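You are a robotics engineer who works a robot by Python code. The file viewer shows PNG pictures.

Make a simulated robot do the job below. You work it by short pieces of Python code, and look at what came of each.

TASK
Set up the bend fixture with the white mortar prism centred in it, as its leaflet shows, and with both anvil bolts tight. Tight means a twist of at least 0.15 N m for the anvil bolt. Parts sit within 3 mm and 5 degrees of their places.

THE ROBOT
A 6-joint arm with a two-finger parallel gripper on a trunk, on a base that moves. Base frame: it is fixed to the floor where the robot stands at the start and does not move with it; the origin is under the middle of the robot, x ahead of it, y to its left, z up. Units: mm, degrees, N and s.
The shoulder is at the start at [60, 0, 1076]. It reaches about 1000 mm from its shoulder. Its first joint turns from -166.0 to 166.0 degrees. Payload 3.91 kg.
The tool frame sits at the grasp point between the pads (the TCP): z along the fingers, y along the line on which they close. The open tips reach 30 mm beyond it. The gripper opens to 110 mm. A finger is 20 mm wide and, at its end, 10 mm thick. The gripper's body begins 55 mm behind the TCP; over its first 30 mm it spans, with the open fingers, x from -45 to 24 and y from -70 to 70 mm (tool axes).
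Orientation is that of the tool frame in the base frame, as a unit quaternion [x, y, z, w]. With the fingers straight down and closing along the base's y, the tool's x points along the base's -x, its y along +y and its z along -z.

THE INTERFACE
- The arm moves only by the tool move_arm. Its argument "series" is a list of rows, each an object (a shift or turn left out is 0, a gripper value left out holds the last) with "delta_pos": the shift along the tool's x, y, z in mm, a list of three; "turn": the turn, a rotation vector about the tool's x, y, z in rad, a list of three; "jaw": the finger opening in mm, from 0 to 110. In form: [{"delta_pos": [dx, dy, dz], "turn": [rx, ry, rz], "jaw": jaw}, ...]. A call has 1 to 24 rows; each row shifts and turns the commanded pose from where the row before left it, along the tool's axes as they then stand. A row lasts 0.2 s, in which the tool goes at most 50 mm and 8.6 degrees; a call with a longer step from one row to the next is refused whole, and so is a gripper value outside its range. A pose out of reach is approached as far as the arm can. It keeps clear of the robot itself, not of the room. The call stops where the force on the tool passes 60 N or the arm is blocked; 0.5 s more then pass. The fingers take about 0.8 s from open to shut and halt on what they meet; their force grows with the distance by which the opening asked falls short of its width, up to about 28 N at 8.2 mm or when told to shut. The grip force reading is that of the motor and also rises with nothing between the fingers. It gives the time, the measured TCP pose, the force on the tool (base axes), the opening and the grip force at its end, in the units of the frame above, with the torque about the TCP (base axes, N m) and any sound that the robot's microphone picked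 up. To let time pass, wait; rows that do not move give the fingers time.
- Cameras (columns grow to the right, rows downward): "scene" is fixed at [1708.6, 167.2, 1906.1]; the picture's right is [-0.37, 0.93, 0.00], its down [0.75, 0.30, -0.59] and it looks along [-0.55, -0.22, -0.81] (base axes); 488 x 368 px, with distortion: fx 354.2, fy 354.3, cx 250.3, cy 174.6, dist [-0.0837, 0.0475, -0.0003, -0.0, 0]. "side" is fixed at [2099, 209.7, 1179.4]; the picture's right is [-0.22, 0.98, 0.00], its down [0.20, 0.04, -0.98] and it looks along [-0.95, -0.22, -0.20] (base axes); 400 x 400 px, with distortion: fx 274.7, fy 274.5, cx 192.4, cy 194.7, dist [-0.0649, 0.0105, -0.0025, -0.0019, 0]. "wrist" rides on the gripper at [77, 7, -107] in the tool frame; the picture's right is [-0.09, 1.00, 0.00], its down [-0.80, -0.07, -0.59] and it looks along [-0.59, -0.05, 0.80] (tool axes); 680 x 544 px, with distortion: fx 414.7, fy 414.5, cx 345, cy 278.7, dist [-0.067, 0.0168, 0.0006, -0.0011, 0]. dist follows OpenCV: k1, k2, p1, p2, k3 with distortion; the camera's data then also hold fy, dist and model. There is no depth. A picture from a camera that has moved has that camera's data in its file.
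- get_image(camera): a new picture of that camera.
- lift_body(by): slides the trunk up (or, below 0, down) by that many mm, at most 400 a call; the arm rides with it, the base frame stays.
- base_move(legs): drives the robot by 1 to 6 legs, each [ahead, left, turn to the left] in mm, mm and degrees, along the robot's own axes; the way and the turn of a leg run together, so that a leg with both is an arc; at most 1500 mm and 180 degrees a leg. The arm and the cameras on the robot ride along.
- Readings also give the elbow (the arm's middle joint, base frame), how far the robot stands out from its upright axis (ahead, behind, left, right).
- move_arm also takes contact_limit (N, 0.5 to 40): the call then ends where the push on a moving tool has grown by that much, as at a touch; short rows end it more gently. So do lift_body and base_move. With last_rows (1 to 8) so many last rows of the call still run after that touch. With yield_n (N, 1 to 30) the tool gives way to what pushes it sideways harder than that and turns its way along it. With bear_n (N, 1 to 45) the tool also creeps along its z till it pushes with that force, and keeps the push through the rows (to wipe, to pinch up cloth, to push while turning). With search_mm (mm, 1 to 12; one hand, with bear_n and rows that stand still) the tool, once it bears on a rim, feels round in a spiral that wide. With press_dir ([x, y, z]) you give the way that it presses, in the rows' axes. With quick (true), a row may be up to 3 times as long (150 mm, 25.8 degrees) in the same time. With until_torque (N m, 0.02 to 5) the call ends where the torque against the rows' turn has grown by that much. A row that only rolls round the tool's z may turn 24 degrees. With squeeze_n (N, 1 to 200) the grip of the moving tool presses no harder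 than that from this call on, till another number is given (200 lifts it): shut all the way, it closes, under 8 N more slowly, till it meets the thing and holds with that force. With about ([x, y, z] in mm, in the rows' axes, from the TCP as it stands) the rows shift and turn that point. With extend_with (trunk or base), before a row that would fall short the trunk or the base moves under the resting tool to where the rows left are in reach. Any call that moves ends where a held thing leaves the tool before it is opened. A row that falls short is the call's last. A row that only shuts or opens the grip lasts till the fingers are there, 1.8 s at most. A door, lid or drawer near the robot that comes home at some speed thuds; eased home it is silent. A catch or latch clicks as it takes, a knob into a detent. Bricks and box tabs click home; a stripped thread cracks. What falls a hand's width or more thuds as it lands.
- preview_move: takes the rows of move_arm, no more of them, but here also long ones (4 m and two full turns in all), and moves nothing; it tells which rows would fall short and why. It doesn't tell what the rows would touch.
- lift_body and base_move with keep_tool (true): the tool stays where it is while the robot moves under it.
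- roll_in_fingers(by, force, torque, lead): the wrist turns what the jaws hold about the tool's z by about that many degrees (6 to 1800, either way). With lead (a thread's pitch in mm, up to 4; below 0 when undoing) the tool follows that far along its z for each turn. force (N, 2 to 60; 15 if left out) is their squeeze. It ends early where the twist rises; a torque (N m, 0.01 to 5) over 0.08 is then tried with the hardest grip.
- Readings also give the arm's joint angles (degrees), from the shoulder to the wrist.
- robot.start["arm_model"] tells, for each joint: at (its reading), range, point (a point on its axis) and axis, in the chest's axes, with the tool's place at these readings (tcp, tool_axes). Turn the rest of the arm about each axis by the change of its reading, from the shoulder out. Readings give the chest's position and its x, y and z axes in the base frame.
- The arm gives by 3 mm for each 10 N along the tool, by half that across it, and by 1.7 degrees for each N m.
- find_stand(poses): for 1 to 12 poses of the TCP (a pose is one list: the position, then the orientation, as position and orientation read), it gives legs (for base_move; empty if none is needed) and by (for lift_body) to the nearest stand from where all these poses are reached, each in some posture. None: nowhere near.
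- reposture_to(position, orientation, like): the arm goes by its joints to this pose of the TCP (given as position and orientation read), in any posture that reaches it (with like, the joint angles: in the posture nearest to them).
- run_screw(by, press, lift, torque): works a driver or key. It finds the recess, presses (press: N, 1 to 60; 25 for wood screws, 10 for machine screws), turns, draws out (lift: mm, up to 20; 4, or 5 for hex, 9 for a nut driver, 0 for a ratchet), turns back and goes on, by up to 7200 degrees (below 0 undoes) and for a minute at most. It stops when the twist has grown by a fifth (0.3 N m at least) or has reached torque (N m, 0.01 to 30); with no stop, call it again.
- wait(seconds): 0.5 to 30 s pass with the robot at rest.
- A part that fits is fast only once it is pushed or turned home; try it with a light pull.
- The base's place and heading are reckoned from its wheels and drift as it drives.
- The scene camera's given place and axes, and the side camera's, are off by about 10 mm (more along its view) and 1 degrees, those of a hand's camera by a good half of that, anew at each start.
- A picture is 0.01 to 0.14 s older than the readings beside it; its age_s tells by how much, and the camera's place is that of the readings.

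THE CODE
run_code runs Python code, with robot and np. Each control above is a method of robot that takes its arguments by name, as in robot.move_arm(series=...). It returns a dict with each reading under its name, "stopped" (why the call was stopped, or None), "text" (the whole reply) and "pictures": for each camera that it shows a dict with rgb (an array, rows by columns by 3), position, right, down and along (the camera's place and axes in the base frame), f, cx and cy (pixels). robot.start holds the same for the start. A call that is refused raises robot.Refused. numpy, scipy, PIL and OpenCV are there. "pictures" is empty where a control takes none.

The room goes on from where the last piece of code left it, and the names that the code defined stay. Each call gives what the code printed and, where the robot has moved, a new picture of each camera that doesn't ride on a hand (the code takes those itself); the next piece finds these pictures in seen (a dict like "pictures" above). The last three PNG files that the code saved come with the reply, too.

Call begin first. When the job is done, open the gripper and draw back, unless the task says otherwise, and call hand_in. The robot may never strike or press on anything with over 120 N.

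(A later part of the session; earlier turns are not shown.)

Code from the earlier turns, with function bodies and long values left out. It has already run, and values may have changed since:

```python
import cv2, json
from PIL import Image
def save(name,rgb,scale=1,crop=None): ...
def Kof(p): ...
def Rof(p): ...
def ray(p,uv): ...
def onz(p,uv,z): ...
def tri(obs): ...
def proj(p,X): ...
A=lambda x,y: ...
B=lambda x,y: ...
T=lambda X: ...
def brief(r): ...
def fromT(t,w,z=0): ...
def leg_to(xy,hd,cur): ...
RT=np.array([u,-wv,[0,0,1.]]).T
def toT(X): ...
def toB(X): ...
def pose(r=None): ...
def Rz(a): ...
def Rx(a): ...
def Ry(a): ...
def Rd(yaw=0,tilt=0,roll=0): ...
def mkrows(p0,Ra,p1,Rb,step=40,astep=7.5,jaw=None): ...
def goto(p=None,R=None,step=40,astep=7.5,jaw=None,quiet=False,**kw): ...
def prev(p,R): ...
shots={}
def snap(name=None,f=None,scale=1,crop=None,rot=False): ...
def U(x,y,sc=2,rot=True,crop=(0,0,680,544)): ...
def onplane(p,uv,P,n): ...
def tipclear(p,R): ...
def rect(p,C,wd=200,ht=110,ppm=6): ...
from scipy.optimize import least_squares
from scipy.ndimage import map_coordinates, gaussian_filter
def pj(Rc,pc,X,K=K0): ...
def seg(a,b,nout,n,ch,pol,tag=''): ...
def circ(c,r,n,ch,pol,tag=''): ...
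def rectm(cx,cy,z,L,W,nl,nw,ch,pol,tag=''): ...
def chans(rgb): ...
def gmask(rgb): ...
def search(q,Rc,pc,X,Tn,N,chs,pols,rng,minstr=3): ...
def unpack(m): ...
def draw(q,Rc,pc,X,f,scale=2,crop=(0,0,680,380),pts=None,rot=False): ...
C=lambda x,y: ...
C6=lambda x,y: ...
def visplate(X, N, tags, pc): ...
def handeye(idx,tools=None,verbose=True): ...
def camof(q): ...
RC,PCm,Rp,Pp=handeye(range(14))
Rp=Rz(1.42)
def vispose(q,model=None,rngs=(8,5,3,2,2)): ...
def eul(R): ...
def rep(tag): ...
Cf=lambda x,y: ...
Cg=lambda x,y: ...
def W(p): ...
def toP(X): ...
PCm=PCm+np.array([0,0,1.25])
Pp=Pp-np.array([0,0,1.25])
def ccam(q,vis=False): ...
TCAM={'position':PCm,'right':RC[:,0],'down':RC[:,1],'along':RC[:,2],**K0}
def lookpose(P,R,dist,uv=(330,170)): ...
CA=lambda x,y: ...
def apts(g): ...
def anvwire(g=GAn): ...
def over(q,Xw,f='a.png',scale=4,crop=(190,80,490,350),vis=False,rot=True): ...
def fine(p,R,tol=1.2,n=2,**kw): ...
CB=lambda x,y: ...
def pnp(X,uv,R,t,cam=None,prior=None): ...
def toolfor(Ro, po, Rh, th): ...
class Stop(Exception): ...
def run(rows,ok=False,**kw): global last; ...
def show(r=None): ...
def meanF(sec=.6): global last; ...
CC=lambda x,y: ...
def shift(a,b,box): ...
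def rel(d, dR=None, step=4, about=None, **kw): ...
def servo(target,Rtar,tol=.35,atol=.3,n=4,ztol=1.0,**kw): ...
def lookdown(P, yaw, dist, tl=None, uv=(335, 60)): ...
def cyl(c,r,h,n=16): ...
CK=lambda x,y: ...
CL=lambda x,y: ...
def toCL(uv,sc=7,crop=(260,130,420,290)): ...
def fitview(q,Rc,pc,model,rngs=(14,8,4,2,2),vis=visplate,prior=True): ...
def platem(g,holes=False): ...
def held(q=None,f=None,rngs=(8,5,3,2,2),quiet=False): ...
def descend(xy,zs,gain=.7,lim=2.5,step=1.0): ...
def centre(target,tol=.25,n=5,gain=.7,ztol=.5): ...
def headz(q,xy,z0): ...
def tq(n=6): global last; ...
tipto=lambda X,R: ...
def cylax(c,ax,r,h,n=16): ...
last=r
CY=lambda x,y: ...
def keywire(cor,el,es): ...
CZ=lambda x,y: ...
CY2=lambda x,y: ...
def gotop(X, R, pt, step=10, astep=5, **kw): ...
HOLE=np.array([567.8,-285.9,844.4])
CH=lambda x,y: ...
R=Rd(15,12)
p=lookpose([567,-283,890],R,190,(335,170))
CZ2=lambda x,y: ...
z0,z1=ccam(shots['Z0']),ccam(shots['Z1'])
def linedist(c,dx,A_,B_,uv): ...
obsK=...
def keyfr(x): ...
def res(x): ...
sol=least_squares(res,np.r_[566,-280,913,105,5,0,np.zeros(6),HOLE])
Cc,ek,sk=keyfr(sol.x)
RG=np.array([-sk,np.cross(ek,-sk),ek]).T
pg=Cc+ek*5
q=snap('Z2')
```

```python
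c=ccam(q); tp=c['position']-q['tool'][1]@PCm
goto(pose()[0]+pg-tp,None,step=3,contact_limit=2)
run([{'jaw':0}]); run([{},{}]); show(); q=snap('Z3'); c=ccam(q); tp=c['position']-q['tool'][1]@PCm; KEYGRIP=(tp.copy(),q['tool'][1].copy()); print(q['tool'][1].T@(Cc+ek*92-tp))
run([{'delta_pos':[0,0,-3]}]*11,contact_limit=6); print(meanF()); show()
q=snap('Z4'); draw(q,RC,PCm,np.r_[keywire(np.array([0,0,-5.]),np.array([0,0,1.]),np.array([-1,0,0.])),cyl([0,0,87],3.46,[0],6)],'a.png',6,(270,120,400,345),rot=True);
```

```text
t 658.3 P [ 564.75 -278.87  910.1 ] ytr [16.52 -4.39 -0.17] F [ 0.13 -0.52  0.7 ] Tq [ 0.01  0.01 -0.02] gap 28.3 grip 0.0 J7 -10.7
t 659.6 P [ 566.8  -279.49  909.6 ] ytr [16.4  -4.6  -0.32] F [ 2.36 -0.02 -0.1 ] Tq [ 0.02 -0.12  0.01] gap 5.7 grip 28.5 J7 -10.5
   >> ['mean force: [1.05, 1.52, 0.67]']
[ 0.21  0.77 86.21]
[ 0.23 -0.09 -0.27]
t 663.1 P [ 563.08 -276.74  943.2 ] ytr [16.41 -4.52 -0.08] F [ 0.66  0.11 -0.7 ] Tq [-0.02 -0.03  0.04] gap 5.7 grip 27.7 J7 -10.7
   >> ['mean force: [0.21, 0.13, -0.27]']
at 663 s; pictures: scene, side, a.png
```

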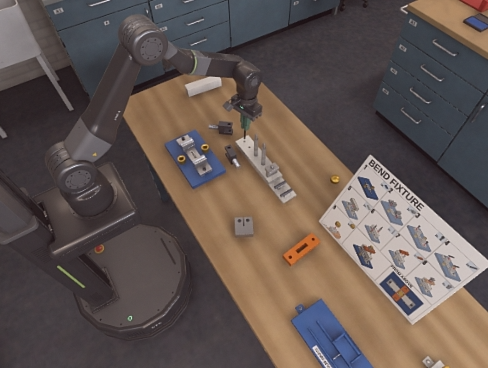

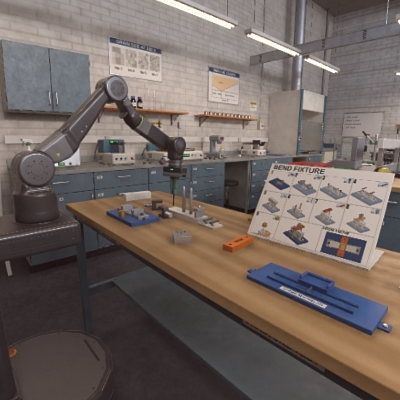

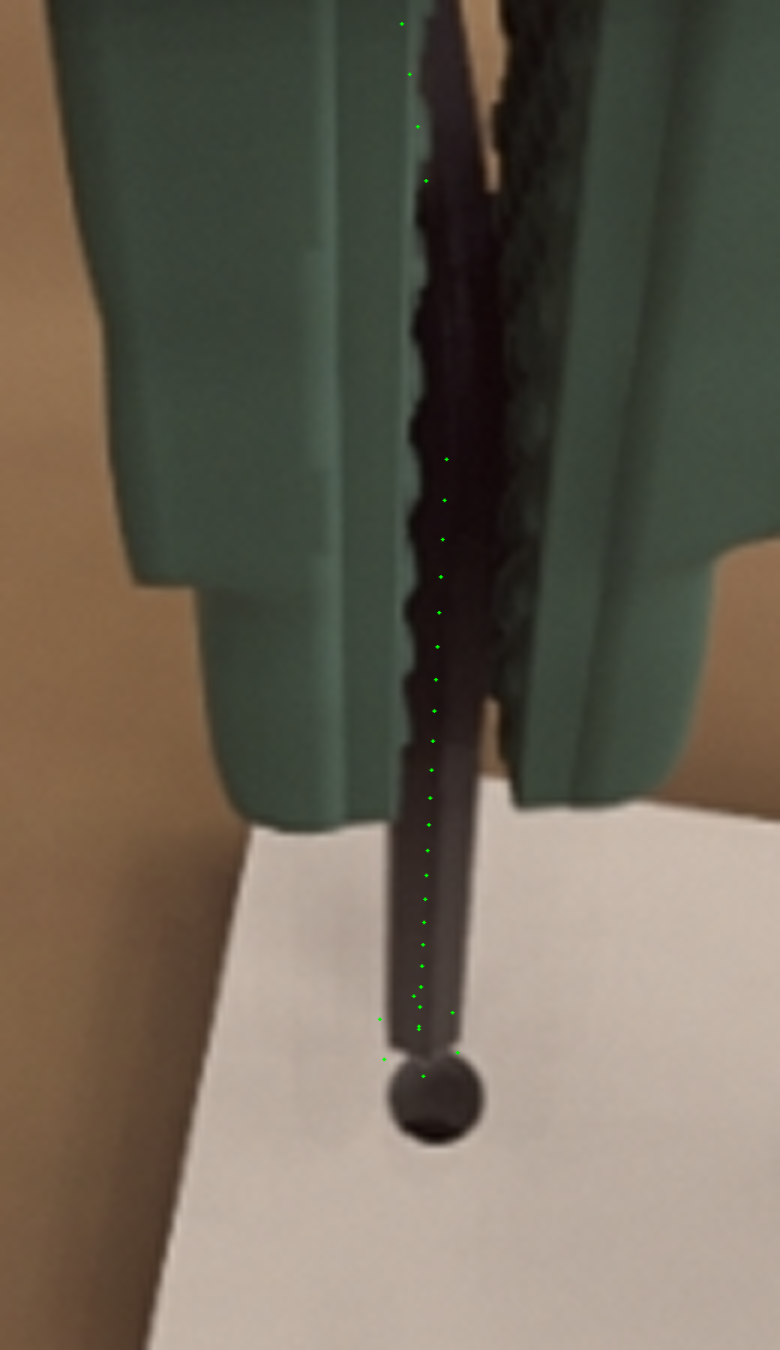

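```python
CT=lambda x,y:U(x,y,6,True,(270,120,400,345))
th=np.array([-.5,-.3,86.]); Rh=np.eye(3); Rv=Rd(-88.58)
goto(pose()[0]+[-10,0,45],None,step=10,quiet=True)
goto(W([-86,-42,55+86]),Rv,step=18,astep=6); goto(W([-86,-42,10+86]),Rv,step=8,contact_limit=2); held()
r=rel([0,0,-14],step=1,contact_limit=1.5,ok=True); print(meanF()); q,po,Ro=held(); shots['T0']=q
draw(q,RC,PCm,cyl(th,3.46,[0],6),'a.png',8,(250,100,410,220),rot=True);
```

```text
t 668.6 P [ 445.73 -533.35  981.3 ] ytr [-88.42   0.15   0.05] F [ 1.28 -0.06  0.1 ] Tq [-0.02 -0.01 -0.02] gap 5.7 grip 27.6 J7 116.3
t 670.9 P [ 444.96 -527.85  937.4 ] ytr [-88.42   0.15   0.05] F [0.63 0.33 0.2 ] Tq [ 0.02 -0.06 -0.03] gap 5.7 grip 28.2 J7 116.0
  held at [-84.23 -40.54  10.86] tool [-89.77   0.04  -0.03] n 73 res 0.07 F [0.63 0.33 0.2 ]
[-0.34  0.1   1.63]
  held at [-86.2  -40.65   0.52] tool [-89.83   0.14   0.04] n 76 res 0.06 F [ 0.51 -0.87  1.7 ]
at 674 s; pictures: scene, side, a.png
```

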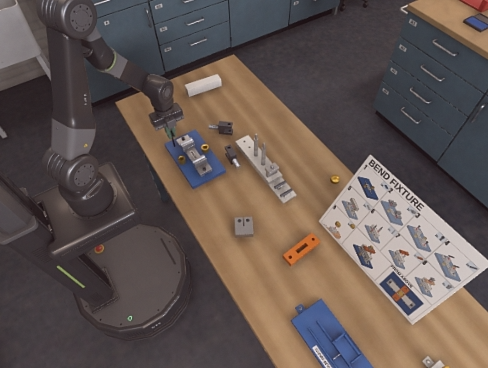

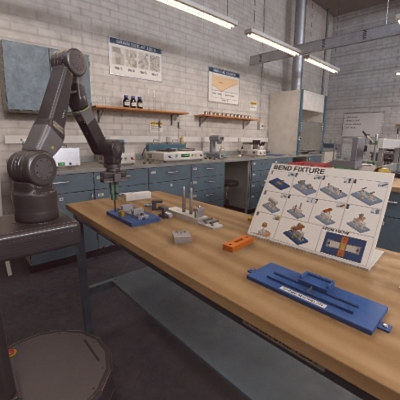

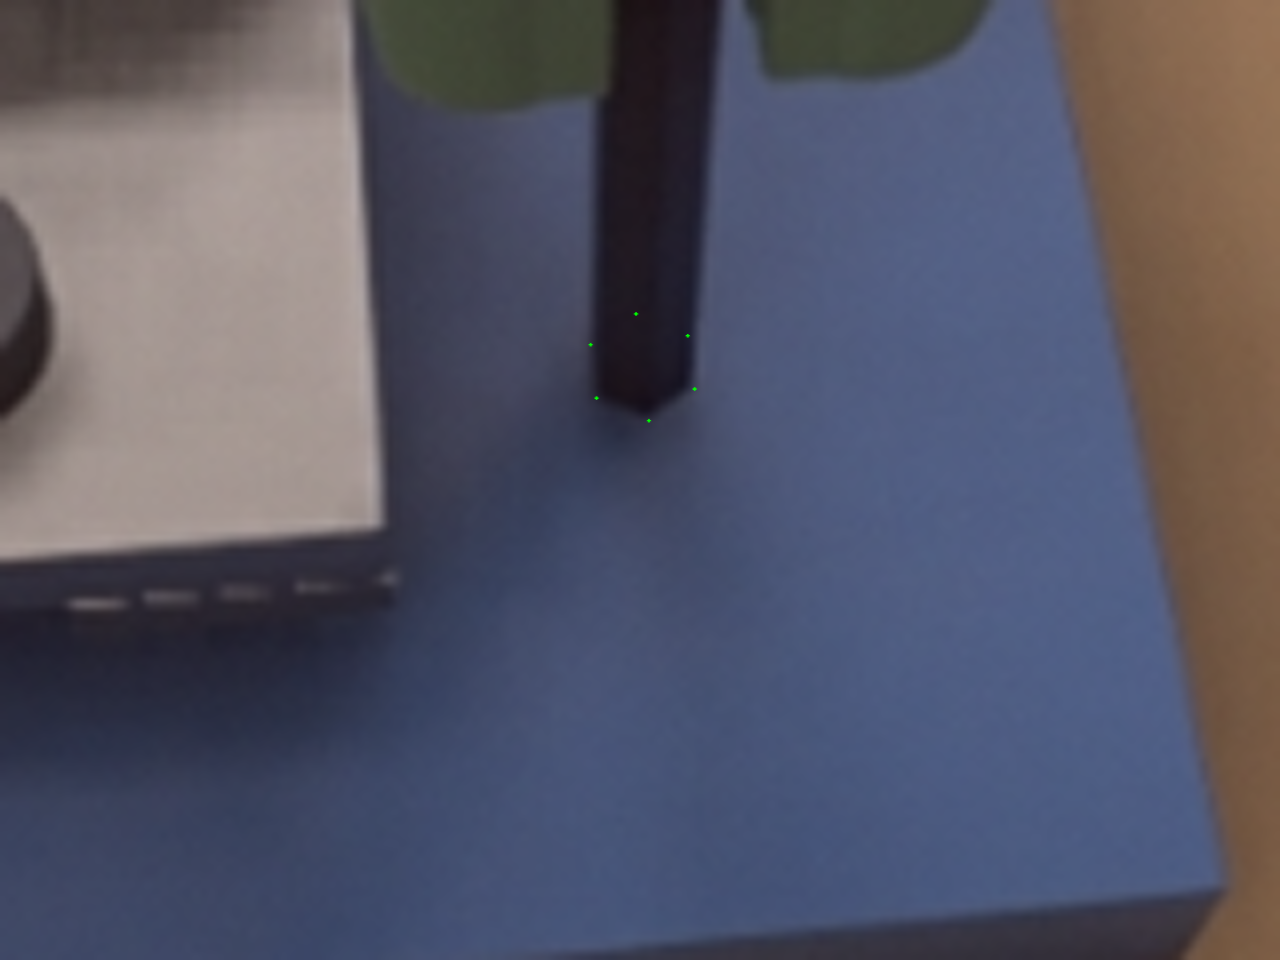

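```python
CW=lambda x,y:U(x,y,8,True,(250,100,410,220))
th=onplane(TCAM,CW(644,364),np.array([0,0,86.5]),np.array([0,0,1.])); print(th)
def hexang(q,xy,z=21.9,f=None):
    c=ccam(q,True); a=cv2.cvtColor(q['rgb'],cv2.COLOR_RGB2GRAY).astype(float)
    def samp(P):
        uv=pj(Rof(c),c['position'],P@Rp.T+Pp); return map_coordinates(a,[uv[:,1],uv[:,0]],order=3)
    best=[]; ph=np.radians(np.arange(0,360,5.))
    for an in np.arange(0,60,1.):
        rr=1/np.cos((ph-np.radians(an))%(np.pi/3)-np.pi/6); D=np.stack([rr*np.cos(ph),rr*np.sin(ph),0*ph],1); sc=[]
        offs=np.array([[dx,dy,0] for dx in np.arange(-.45,.46,.15) for dy in np.arange(-.45,.46,.15)])
        P=np.array([xy[0],xy[1],z])+offs[:,None,:]
        v=(samp((P+D[None]*3.45).reshape(-1,3))-samp((P+D[None]*2.75).reshape(-1,3))).reshape(len(offs),-1)
        v=np.sqrt(np.clip(v,0,None)).mean(1); j=v.argmax(); best.append((v[j],an,offs[j]))
    sc=np.array([b[0] for b in best]); ang=(np.degrees(np.angle((sc*np.exp(1j*np.radians(np.arange(60)*6.))).sum()))/6)%60
    g=np.arange(-9,9,.05); P=np.array([[xy[0]+x,xy[1]-y,z] for y in g for x in g]); uv=pj(Rof(c),c['position'],P@Rp.T+Pp).reshape(len(g),len(g),2).astype(np.float32)
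    im=cv2.remap(q['rgb'],uv[...,0],uv[...,1],cv2.INTER_CUBIC); im=np.clip(im.astype(float)*2,0,255).astype(np.uint8); o=best[int(round(ang))%60][2]
    for k in range(6):
        t=np.radians(ang+60*k); cv2.circle(im,(int((9+o[0]+3.6*np.cos(t))*20),int((9-o[1]-3.6*np.sin(t))*20)),3,(0,255,0),-1)
    print('hex corner at %.1f deg, offset'%ang,o[:2],'contrast %.2f'%(sc.max()-sc.min())); return ang,im
rel([0,0,30],step=6); rel([0,22,-3],step=6); q,po,Ro=held(); shots['X1']=q
a1,i1=hexang(q,(-86,0)); 
rel([0,36,0],step=8); q,po,Ro=held(); a2,i2=hexang(q,(-86,0))
Image.fromarray(np.hstack([i1,i2])).save('a.png')
```

```text
[-0.84 -0.48 86.5 ]
  held at [-84.77 -17.92  27.56] tool [-89.8    0.15   0.04] n 58 res 0.07 F [-0.43 -0.43  0.1 ]
hex corner at 49.7 deg, offset [-0.45  0.15] contrast 0.22
  held at [-84.44  18.31  27.23] tool [-89.78   0.09   0.02] n 74 res 0.08 F [-0.41  0.57 -0.4 ]
hex corner at 52.2 deg, offset [-0.3 -0. ] contrast 0.16
at 679 s; pictures: scene, side, a.png
```

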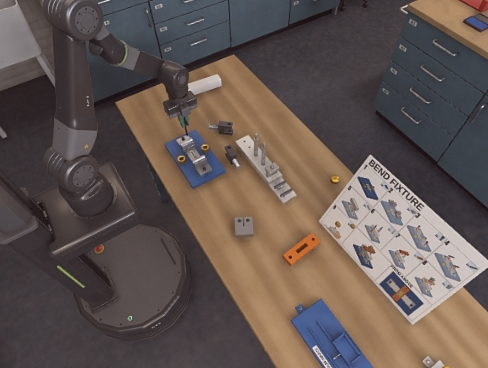

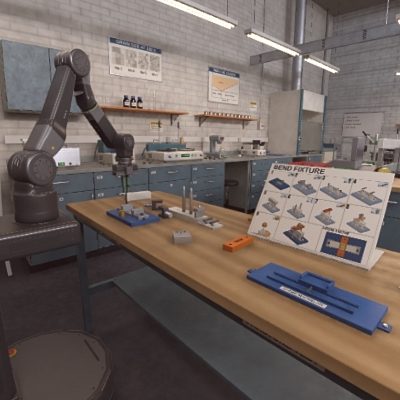

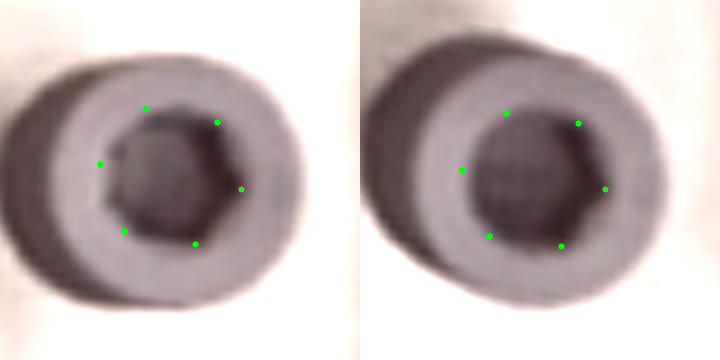

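```python
Rk=Rp@Rd(-39)
gotop(W([-86,0,30]),Rk,th,step=6)
q,po,Ro=centre([-86,0,24],tol=.3,n=4,ztol=.8)
q,po,Ro=descend([-86,0],[22.5,20,17,15],lim=3,step=.7)
over(q,np.r_[cyl(W([-86,0,22]),6.5,[0])],scale=8,crop=(260,100,400,220),vis=True);
```

```text
t 681.3 P [ 441.51 -488.63  956.1 ] ytr [-37.69  -0.27   0.37] F [0.16 0.12 0.2 ] Tq [0.06 0.01 0.02] gap 5.7 grip 27.8 J7 62.2
  held at [-86.72   0.02  29.09] tool [-39.2   -0.35   0.28] n 74 res 0.03 F [0.16 0.12 0.2 ]
  held at [-86.05   0.35  24.94] tool [-39.3   -0.4    0.25] n 80 res 0.05 F [-0.13 -0.34  0.  ]
  held at [-85.95   0.28  24.45] tool [-39.31  -0.4    0.27] n 78 res 0.04 F [-1.19  0.62 -0.5 ]
  held at [-85.99   0.27  24.48] tool [-39.31  -0.4    0.27] n 78 res 0.04 F [-1.19  0.62 -0.5 ]
  held at [-85.95   0.48  22.12] tool [-39.31  -0.49   0.19] n 80 res 0.03 F [ 0.37 -0.85 -0.6 ]
touch: stopped in row 4: the force on the tool changed by as much a
F [ 0.4  -0.18  0.25]
  held at [-85.97   0.07  21.32] tool [-39.28  -0.27   0.11] n 79 res 0.05 F [ 1.59 -0.33  1.4 ]
at 686 s; pictures: scene, side, a.png
```

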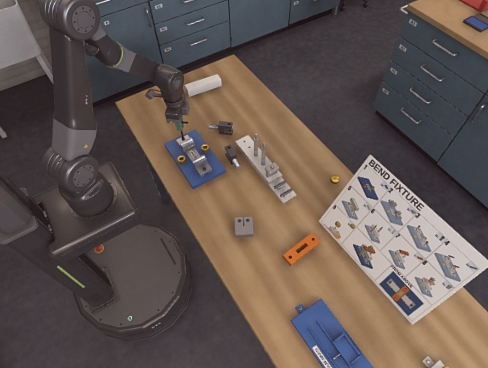

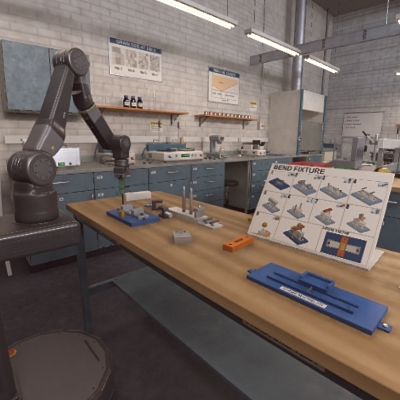

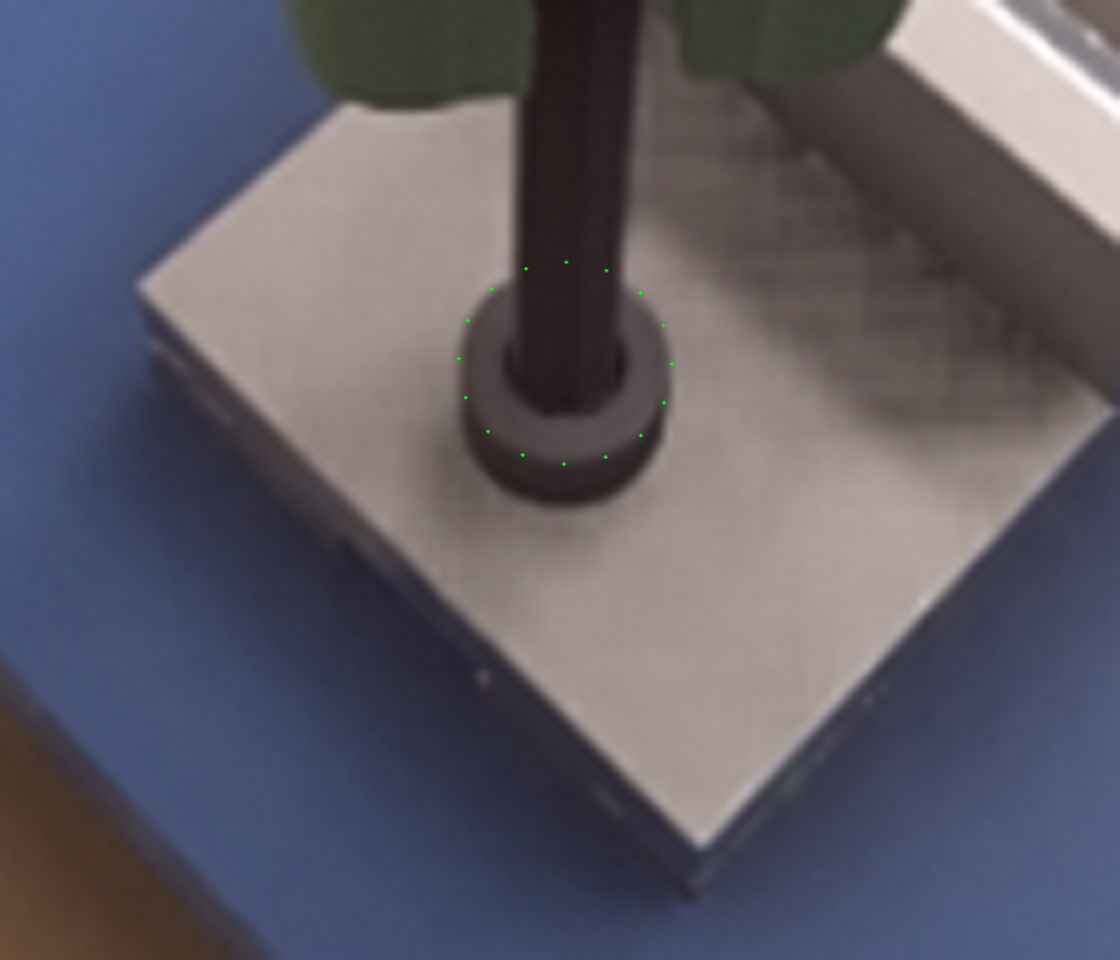

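```python
def spin(deg,per=1.5,**kw):
    n=int(np.ceil(abs(deg)/per)); return run([{'turn':[0,0,float(np.radians(deg/n))]}]*n,about=[float(v) for v in th],**kw)
def state(tag=''):
    tz=last['wrist_torque'][2]; q,po,Ro=held(quiet=True); print(tag,'tip',po,'yaw %.1f'%eul(Rp.T@q['vis'][1])[0],'F',RT.T@np.array(last['contact_force']),'Tz',tz,'gap',last['finger_gap']); return q,po
rel([0,0,-1.8],step=.6); q,po=state('press')
for a in (3,-6,-3,9,3):
    if po[2]<20.6: break
    spin(a); q,po=state(a)
```

```text
press tip [-85.97   0.06  21.29] yaw -39.3 F [ 0.78 -0.91  1.4 ] Tz -0.02 gap 5.7
3 tip [-85.99   0.12  21.4 ] yaw -42.0 F [ 1.28 -0.92  2.2 ] Tz -0.03 gap 5.7
-6 tip [-85.9   -0.02  19.59] yaw -36.4 F [ 1.84  1.21 -1.2 ] Tz -0.01 gap 5.7
at 689 s; pictures: scene, side
```

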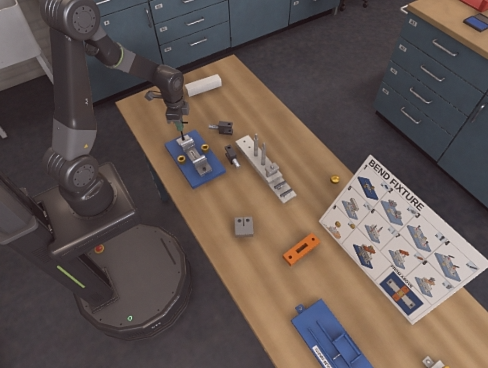

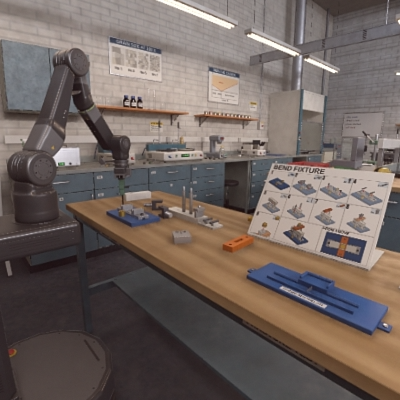

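```python
for i in range(5):
    rel([-.1,-.1,-1.2] if i==0 else [0,0,-1.2],step=.6); F=meanF(); q,po=state('down')
    if F[2]>4: break
for i in range(14):
    spin(3,per=1.5); q,po=state(i)
    if last['wrist_torque'][2]>0.26 or last['finger_gap']>7.2: break
print(tq(5))
```

```text
down tip [-85.9   -0.1   18.89] yaw -36.4 F [1.   1.34 0.3 ] Tz 0.01 gap 5.7
down tip [-85.82  -0.18  17.14] yaw -36.4 F [0.85 1.73 0.9 ] Tz 0.02 gap 5.7
down tip [-86.    -0.08  17.1 ] yaw -36.4 F [3.09 0.51 4.7 ] Tz 0.0 gap 5.7
0 tip [-86.04  -0.07  17.16] yaw -38.9 F [2.58 0.88 5.1 ] Tz 0.03 gap 5.7
1 tip [-85.98  -0.11  17.11] yaw -42.0 F [0.72 0.89 1.8 ] Tz 0.01 gap 5.7
2 tip [-86.04  -0.35  17.21] yaw -44.3 F [-0.32  1.13  2.4 ] Tz 0.21 gap 5.8
3 tip [-85.8   -0.63  17.09] yaw -47.1 F [2.08 0.88 2.1 ] Tz 0.22 gap 5.8
4 tip [-85.89  -0.78  17.14] yaw -50.3 F [ 1.07 -0.46  1.1 ] Tz 0.24 gap 5.8
5 tip [-86.07  -0.63  17.2 ] yaw -53.1 F [ 2.34 -0.16  4.5 ] Tz 0.22 gap 5.8
6 tip [-86.1   -0.58  17.2 ] yaw -56.2 F [ 1.47 -0.67  4.8 ] Tz 0.26 gap 5.8
7 tip [-85.93  -0.63  17.24] yaw -59.2 F [ 2.22 -1.36  4.7 ] Tz 0.25 gap 5.8
8 tip [-86.07  -0.65  17.23] yaw -62.1 F [-1.66 -0.09  2.5 ] Tz 0.28 gap 5.6
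(0.186, [0.29, 0.21, 0.12, 0.15, 0.16])
at 701 s; pictures: scene, side
```

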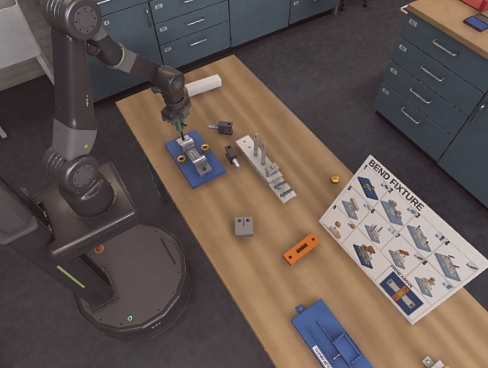

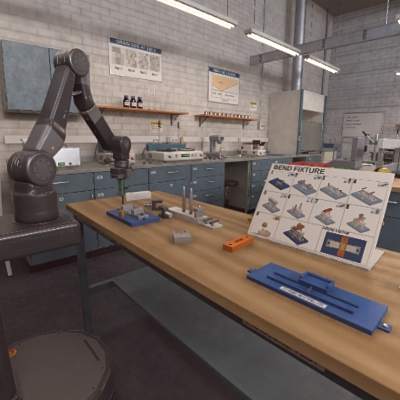

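```python
tz=[]
for i in range(8):
    spin(3,per=1.5); q,po=state(i); tz.append(last['wrist_torque'][2])
    if np.mean(tz[-2:])>0.33 or last['finger_gap']>7.0: break
spin(-3,per=1.5); q,po=state('back')
rel([0,0,12],step=1.5,contact_limit=12); state('up')
rel([0,-18,0],step=6); q,po,Ro=held(); a1,i1=hexang(q,(-86,0))
rel([0,36,0],step=8); q,po,Ro=held(); a2,i2=hexang(q,(-86,0))
Image.fromarray(np.hstack([i1,i2])).save('b.png')
draw(q,RC,PCm,cyl(th,3.46,[0],6),'a.png',8,(270,100,430,220),rot=True);
```

```text
0 tip [-86.04  -0.8   17.09] yaw -65.5 F [0.08 0.06 4.3 ] Tz 0.29 gap 5.7
1 tip [-85.85  -0.81  17.05] yaw -67.8 F [-0.46 -1.07  1.7 ] Tz 0.32 gap 5.7
2 tip [-85.76  -1.09  17.02] yaw -71.4 F [ 1.29 -0.42  1.7 ] Tz 0.27 gap 5.7
3 tip [-85.84  -0.73  17.09] yaw -74.2 F [-1.31  0.78  0.7 ] Tz 0.29 gap 5.7
4 tip [-85.99  -0.74  17.04] yaw -77.0 F [-2.68 -0.21  2.6 ] Tz 0.35 gap 6.1
5 tip [-86.01  -0.82  17.11] yaw -79.7 F [-1.99 -0.33  4.2 ] Tz 0.38 gap 6.1
back tip [-86.38  -0.98  17.03] yaw -77.9 F [-2.91 -1.61  3.9 ] Tz 0.18 gap 5.6
t 707.8 P [ 442.56 -488.37  944.4 ] ytr [-76.29  -0.45  -0.67] F [-1.21 -0.38 -2.  ] Tq [-0.13  0.09  0.18] gap 5.6 grip 28.4 J7 100.0
   >> ["stopped in row 5: the force on the tool changed by as much as was asked; the commanded pose now lies on the row's line, as far along as the tool got"]
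Traceback (most recent call last):
  File "code83", line 7, in <module>
    rel([0,0,12],step=1.5,contact_limit=12); state('up')
    ~~~^^^^^^^^^^^^^^^^^^^^^^^^^^^^^^^^^^^^
  File "code34", line 7, in rel
    return run(mkrows(p0,Ra,p1,Rb,step,2.5),**kw)
  File "code30", line 10, in run
    if not ok: show(r); raise Stop(r['stopped'])
                        ^^^^^^^^^^^^^^^^^^^^^^^^
Stop: stopped in row 5: the force on the tool changed by as much as was asked; the commanded pose now lies on the row's line, as far along as the tool got
at 708 s; pictures: scene, side
```

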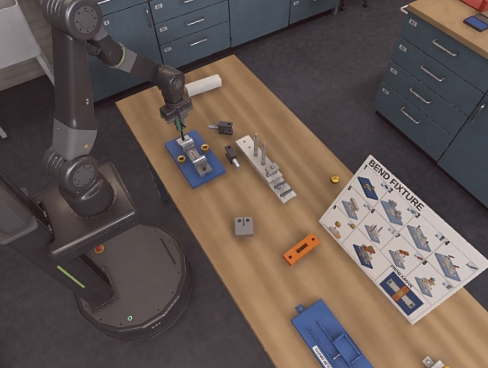

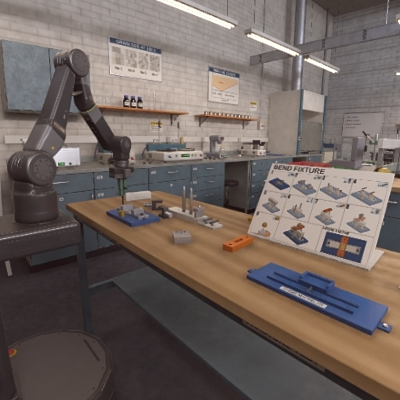

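```python
def unload():
    for i in range(5):
        if last['wrist_torque'][2]<0.05: break
        spin(-1.2); state('unload')
    F=meanF(); rel(np.r_[np.clip(F[:2]*.15,-.5,.5),0]); state('null')
unload()
rel([0,0,12],step=1.5,contact_limit=10); state('up')
rel([0,-18,0],step=6); q,po,Ro=held(); a1,i1=hexang(q,(-86,0))
rel([0,36,0],step=8); q,po,Ro=held(); a2,i2=hexang(q,(-86,0))
Image.fromarray(np.hstack([i1,i2])).save('b.png')
draw(q,RC,PCm,cyl(th,3.46,[0],6),'a.png',8,(270,100,430,220),rot=True);
```

```text
unload tip [-86.41  -1.06  17.12] yaw -77.0 F [-0.18 -1.12 -1.2 ] Tz 0.17 gap 5.6
unload tip [-86.49  -0.91  17.11] yaw -75.8 F [-0.62 -2.55 -2.3 ] Tz 0.1 gap 5.6
unload tip [-86.5   -0.71  17.13] yaw -74.7 F [-0.97 -0.7  -0.8 ] Tz 0.04 gap 5.6
null tip [-86.5   -0.63  17.23] yaw -74.5 F [-0.67 -1.47 -1.4 ] Tz 0.05 gap 5.6
t 711.0 P [ 442.08 -488.22  944.8 ] ytr [-72.92  -0.73  -0.04] F [-0.25 -0.68 -1.7 ] Tq [-0.02 -0.06  0.05] gap 5.5 grip 28.4 J7 97.1
   >> ["stopped in row 4: the force on the tool changed by as much as was asked; the commanded pose now lies on the row's line, as far along as the tool got"]
Traceback (most recent call last):
  File "code84", line 8, in <module>
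    rel([0,0,12],step=1.5,contact_limit=10); state('up')
    ~~~^^^^^^^^^^^^^^^^^^^^^^^^^^^^^^^^^^^^
  File "code34", line 7, in rel
    return run(mkrows(p0,Ra,p1,Rb,step,2.5),**kw)
  File "code30", line 10, in run
    if not ok: show(r); raise Stop(r['stopped'])
                        ^^^^^^^^^^^^^^^^^^^^^^^^
Stop: stopped in row 4: the force on the tool changed by as much as was asked; the commanded pose now lies on the row's line, as far along as the tool got
at 711 s; pictures: scene, side
```

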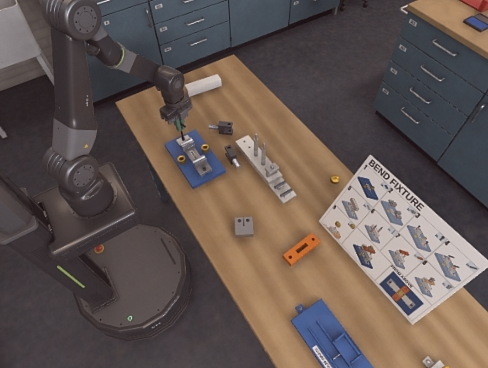

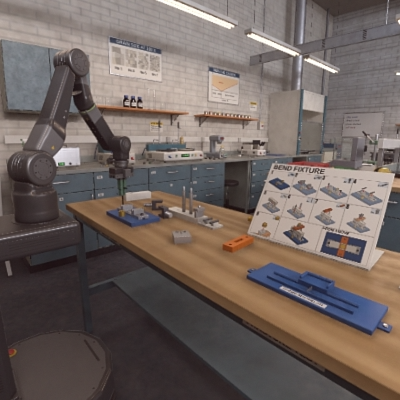

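```python
rel([0,0,1.2],step=.6); q,po=state('pull')
for i in range(5):
    spin(-1.0); q,po=state(i)
    if po[2]>17.8 or last['wrist_torque'][2]<-0.07: break
over(q,np.r_[cyl(W([-86,0,22]),6.5,[0]),cyl(W(po),3.46,[0],6)],scale=8,crop=(260,100,400,220),vis=True);
```

```text
pull tip [-86.48  -0.7   17.31] yaw -74.4 F [-0.79 -0.45 -4.  ] Tz 0.09 gap 5.5
0 tip [-86.47  -0.81  17.34] yaw -73.6 F [ 0.24  0.18 -4.3 ] Tz 0.0 gap 5.5
1 tip [-86.47  -0.84  17.93] yaw -72.9 F [-1.63 -0.31 -2.4 ] Tz 0.03 gap 5.5
at 713 s; pictures: scene, side, a.png
```

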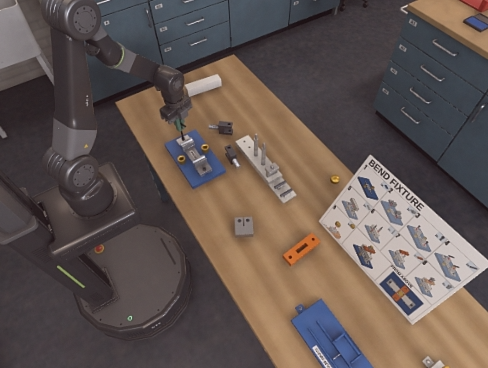

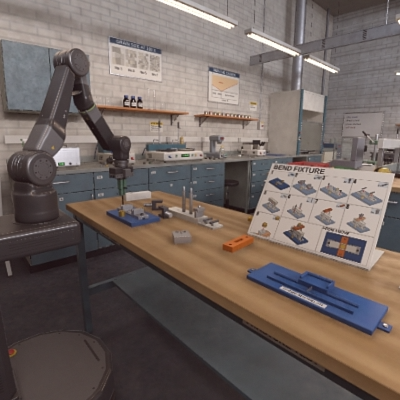

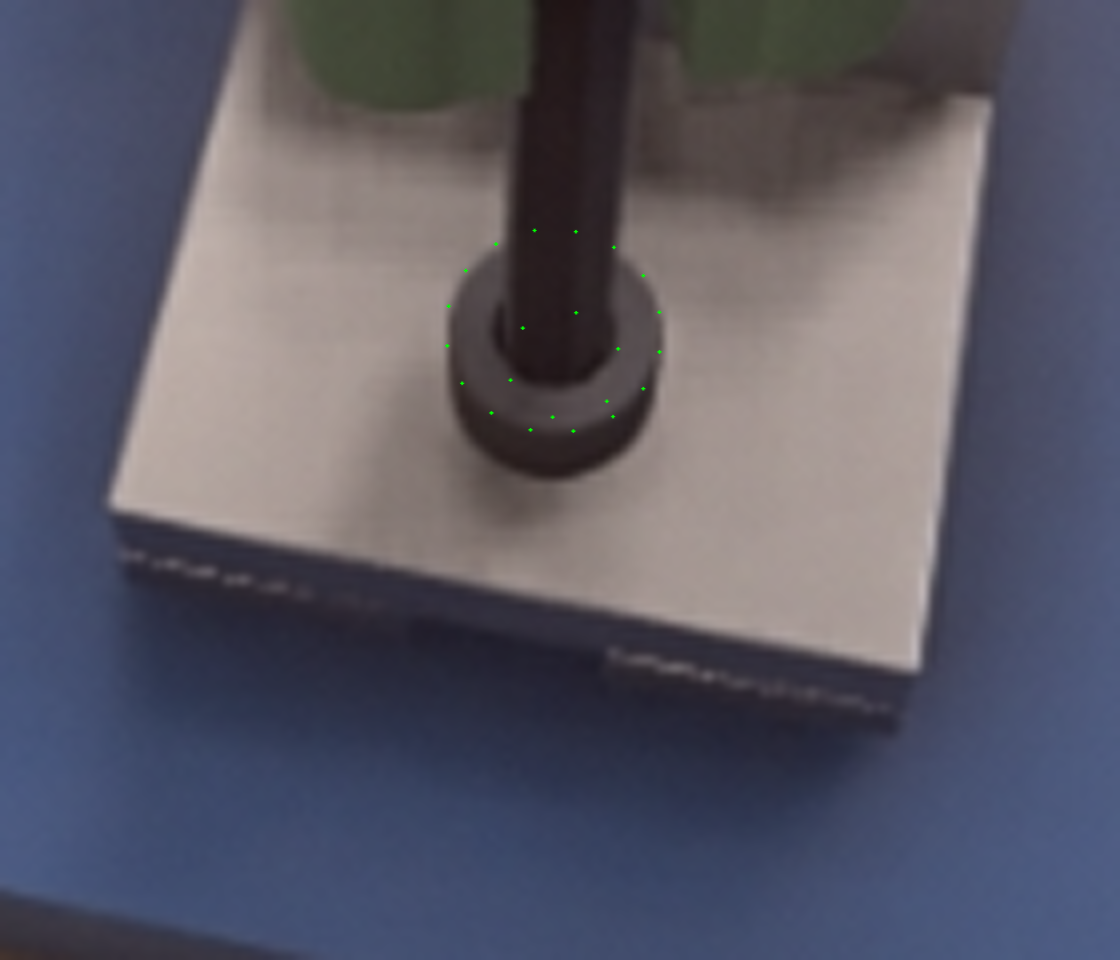

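```python
spin(-1.5); state('b')
rel([0,0,11],step=1.5,contact_limit=10); state('up')
rel([0,-18,0],step=6); q,po,Ro=held(); a1,i1=hexang(q,(-86,0))
rel([0,36,0],step=8); q,po,Ro=held(); a2,i2=hexang(q,(-86,0))
Image.fromarray(np.hstack([i1,i2])).save('b.png')
draw(q,RC,PCm,cyl(th,3.46,[0],6),'a.png',8,(250,100,410,220),rot=True);
```

```text
b tip [-86.26  -0.85  18.57] yaw -71.7 F [-0.88 -0.14 -0.9 ] Tz -0.01 gap 5.5
up tip [-85.64  -0.72  29.04] yaw -71.0 F [-0.47 -0.71 -1.5 ] Tz 0.01 gap 5.5
  held at [-86.43 -18.23  29.27] tool [-70.97  -0.5   -0.04] n 74 res 0.07 F [-0.41  0.57  0.1 ]
hex corner at 27.7 deg, offset [-0.3  -0.15] contrast 0.18
  held at [-84.95  17.35  28.99] tool [-71.03  -0.6   -0.2 ] n 61 res 0.09 F [-0.26  0.18  0.2 ]
hex corner at 30.6 deg, offset [-0.45 -0.  ] contrast 0.24
at 718 s; pictures: scene, side, b.png, a.png
```

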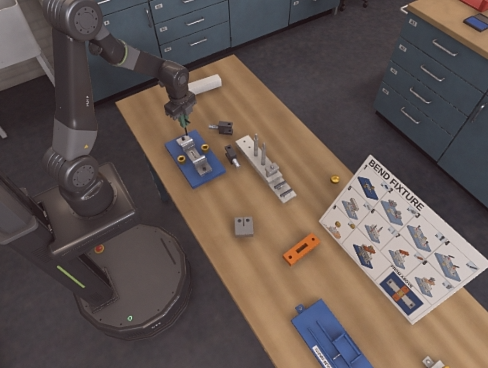

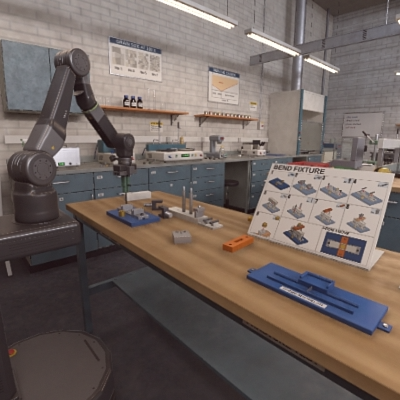

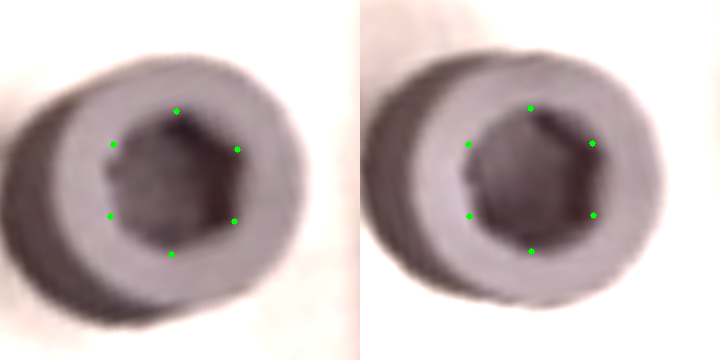

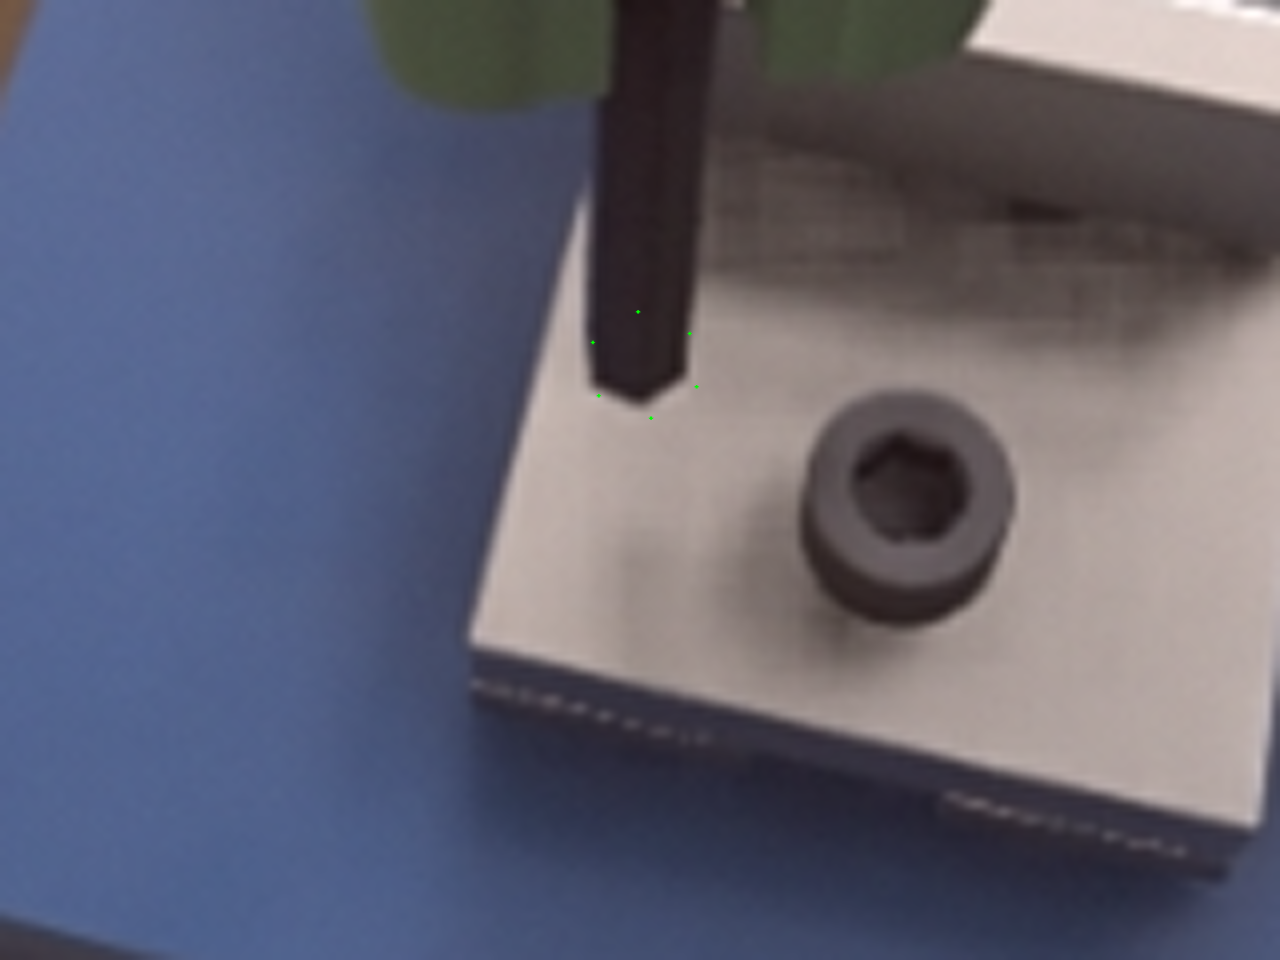

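```python
th=onplane(TCAM,CW(638,354),np.array([0,0,86.5]),np.array([0,0,1.])); print(th)
rel([0,-10,28],step=8); gotop(W([86,-18,56]),Rp@Rd(-71),th,step=15); rel([0,0,-27],step=6,contact_limit=3)
q,po,Ro=held(); a1,i1=hexang(q,(86,0))
rel([0,36,0],step=8); q,po,Ro=held(); a2,i2=hexang(q,(86,0))
Image.fromarray(np.hstack([i1,i2])).save('b.png')
```

```text
[-1.52 -0.19 86.5 ]
t 722.0 P [ 616.45 -503.01  983.7 ] ytr [-69.48   0.39   0.13] F [ 0.54 -0.23 -0.3 ] Tq [0.01 0.01 0.02] gap 5.5 grip 27.9 J7 69.8
  held at [ 87.92 -18.56  28.73] tool [-70.93   0.19   0.17] n 63 res 0.06 F [ 0.34 -0.99 -0.6 ]
hex corner at 52.9 deg, offset [-0.   -0.15] contrast 0.27
  held at [87.92 17.41 28.55] tool [-70.98   0.27   0.13] n 54 res 0.06 F [ 0.06 -0.08 -0.1 ]
hex corner at 47.0 deg, offset [-0. -0.] contrast 0.32
at 726 s; pictures: scene, side, b.png
```

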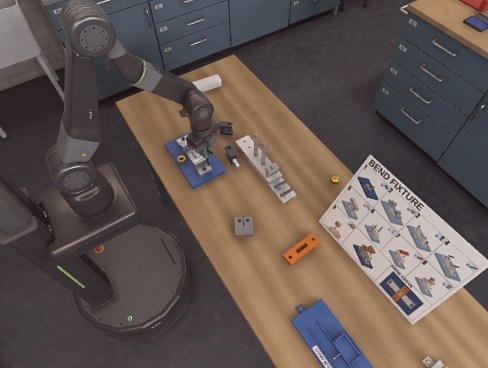

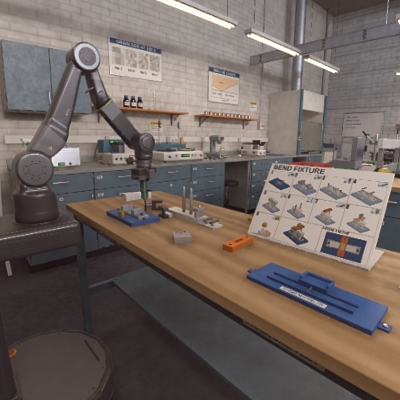

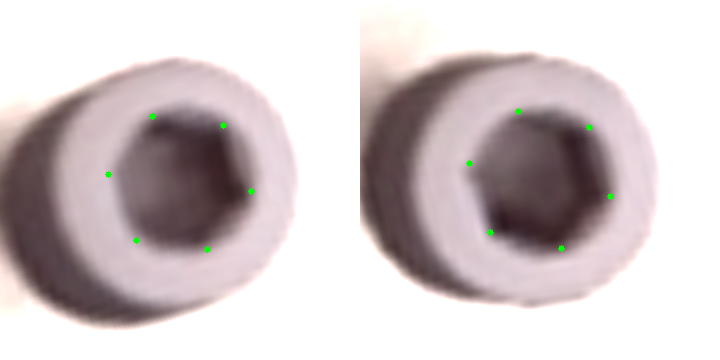

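```python
gotop(W([86,0,30]),Rp@Rd(-40),th,step=6)
q,po,Ro=centre([86,0,24],tol=.3,n=4,ztol=.8)
q,po,Ro=descend([86,0],[22.5,20,18],lim=3,step=.7)
if po[2]>20.6:
    rel([0,0,-1.8],step=.6); q,po=state('press')
    for a in (-3,6,3,-12,-3):
        if po[2]<20.6: break
        spin(a); q,po=state(a)
over(q,np.r_[cyl(W([86,0,22]),6.5,[0])],scale=8,crop=(260,100,400,220),vis=True);
```

```text
t 728.5 P [ 615.2  -482.68  957.4 ] ytr [-38.75  -0.55   0.16] F [0.18 0.26 1.1 ] Tq [0.01 0.01 0.04] gap 5.5 grip 27.7 J7 38.2
  held at [86.3   0.59 30.67] tool [-40.16  -0.54   0.2 ] n 87 res 0.05 F [0.18 0.26 1.1 ]
  held at [85.18  0.53 23.97] tool [-40.18  -0.5    0.22] n 81 res 0.05 F [-0.28  0.91  0.2 ]
  held at [85.46  0.14 24.11] tool [-40.18  -0.49   0.22] n 83 res 0.04 F [-0.02 -0.14 -0.1 ]
  held at [86.37  0.04 23.72] tool [-40.18  -0.5    0.21] n 84 res 0.05 F [ 0.23  0.54 -0.3 ]
  held at [86.62  0.25 23.57] tool [-40.17  -0.5    0.23] n 83 res 0.04 F [-0.29  0.41  0.2 ]
  held at [86.62  0.25 23.56] tool [-40.18  -0.5    0.23] n 83 res 0.04 F [-0.29  0.41  0.2 ]
  held at [86.3   0.28 23.18] tool [-40.18  -0.5    0.22] n 84 res 0.04 F [-0.24 -0.18  0.3 ]
touch: stopped in row 5: the force on the tool changed by as much a
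F [-0.17  0.12  0.09]
  held at [85.7  -0.18 21.62] tool [-40.18  -0.51   0.22] n 84 res 0.05 F [ 0.09  0.56 -0.5 ]
press tip [85.76 -0.22 21.53] yaw -40.2 F [0.54 0.27 1.2 ] Tz 0.0 gap 5.5
-3 tip [86.07 -0.07 20.03] yaw -37.4 F [ 0.96  1.06 -1.  ] Tz -0.03 gap 5.5
at 735 s; pictures: scene, side, a.png
```

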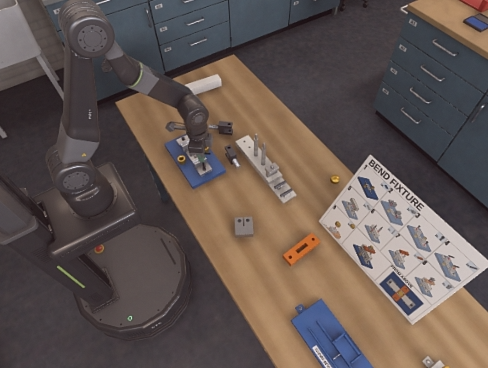

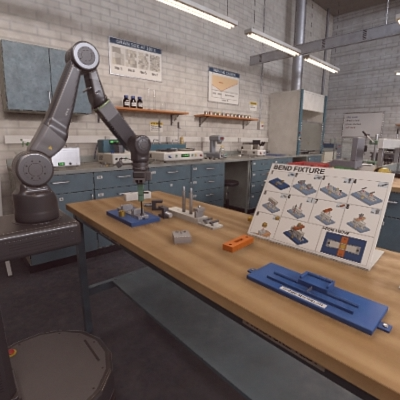

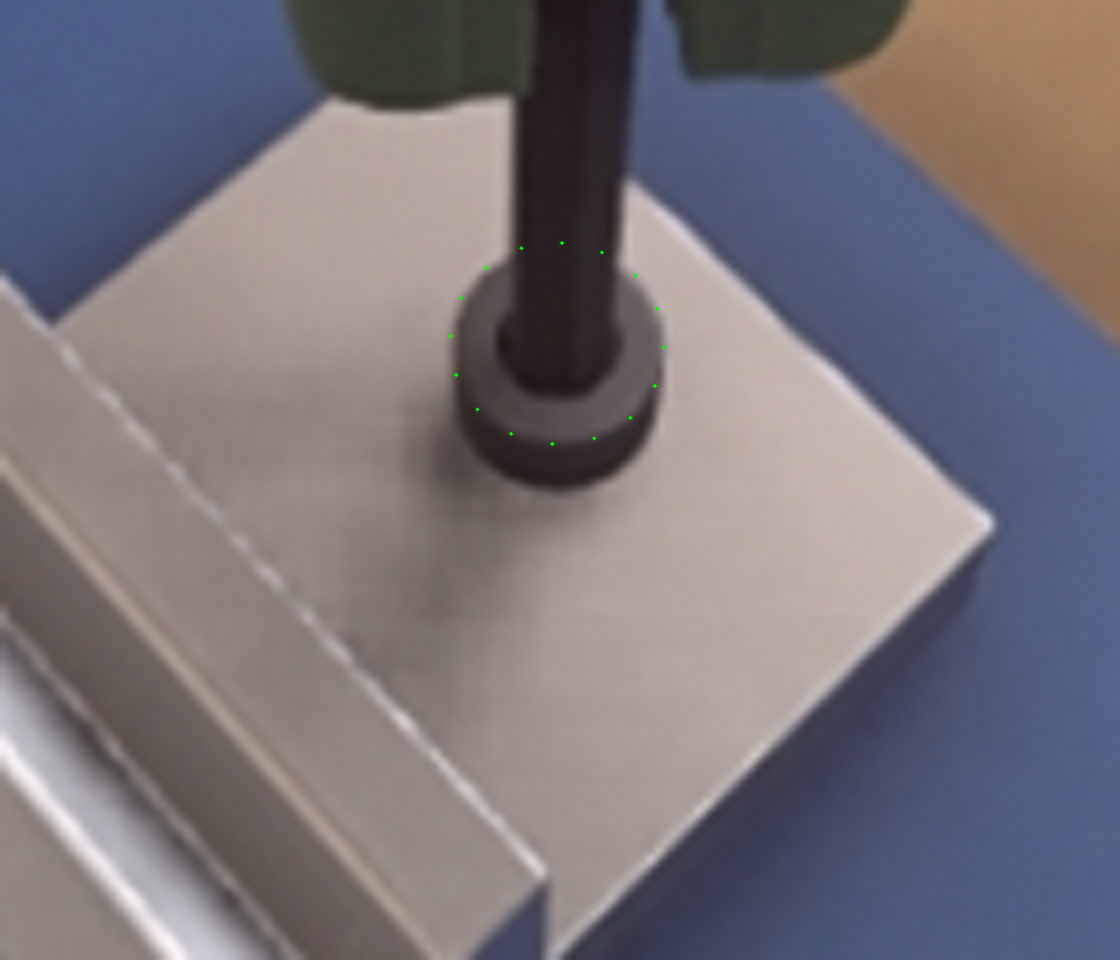

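```python
for i in range(5):
    rel([0,0,-1.2],step=.6); F=meanF(); q,po=state('down')
    if F[2]>3.5: break
assert po[2]<18.5
tz=[0]
for i in range(24):
    spin(3,per=1.5); q,po=state(i); tz.append(last['wrist_torque'][2])
    if np.mean(tz[-2:])>0.345 or last['finger_gap']>6.6 or po[2]>18.5: break
```

```text
down tip [85.93 -0.13 19.81] yaw -37.1 F [1.85 1.71 3.3 ] Tz -0.04 gap 5.5
Traceback (most recent call last):
  File "code89", line 5, in <module>
    assert po[2]<18.5
           ^^^^^^^^^^
AssertionError
at 737 s; pictures: scene, side
```

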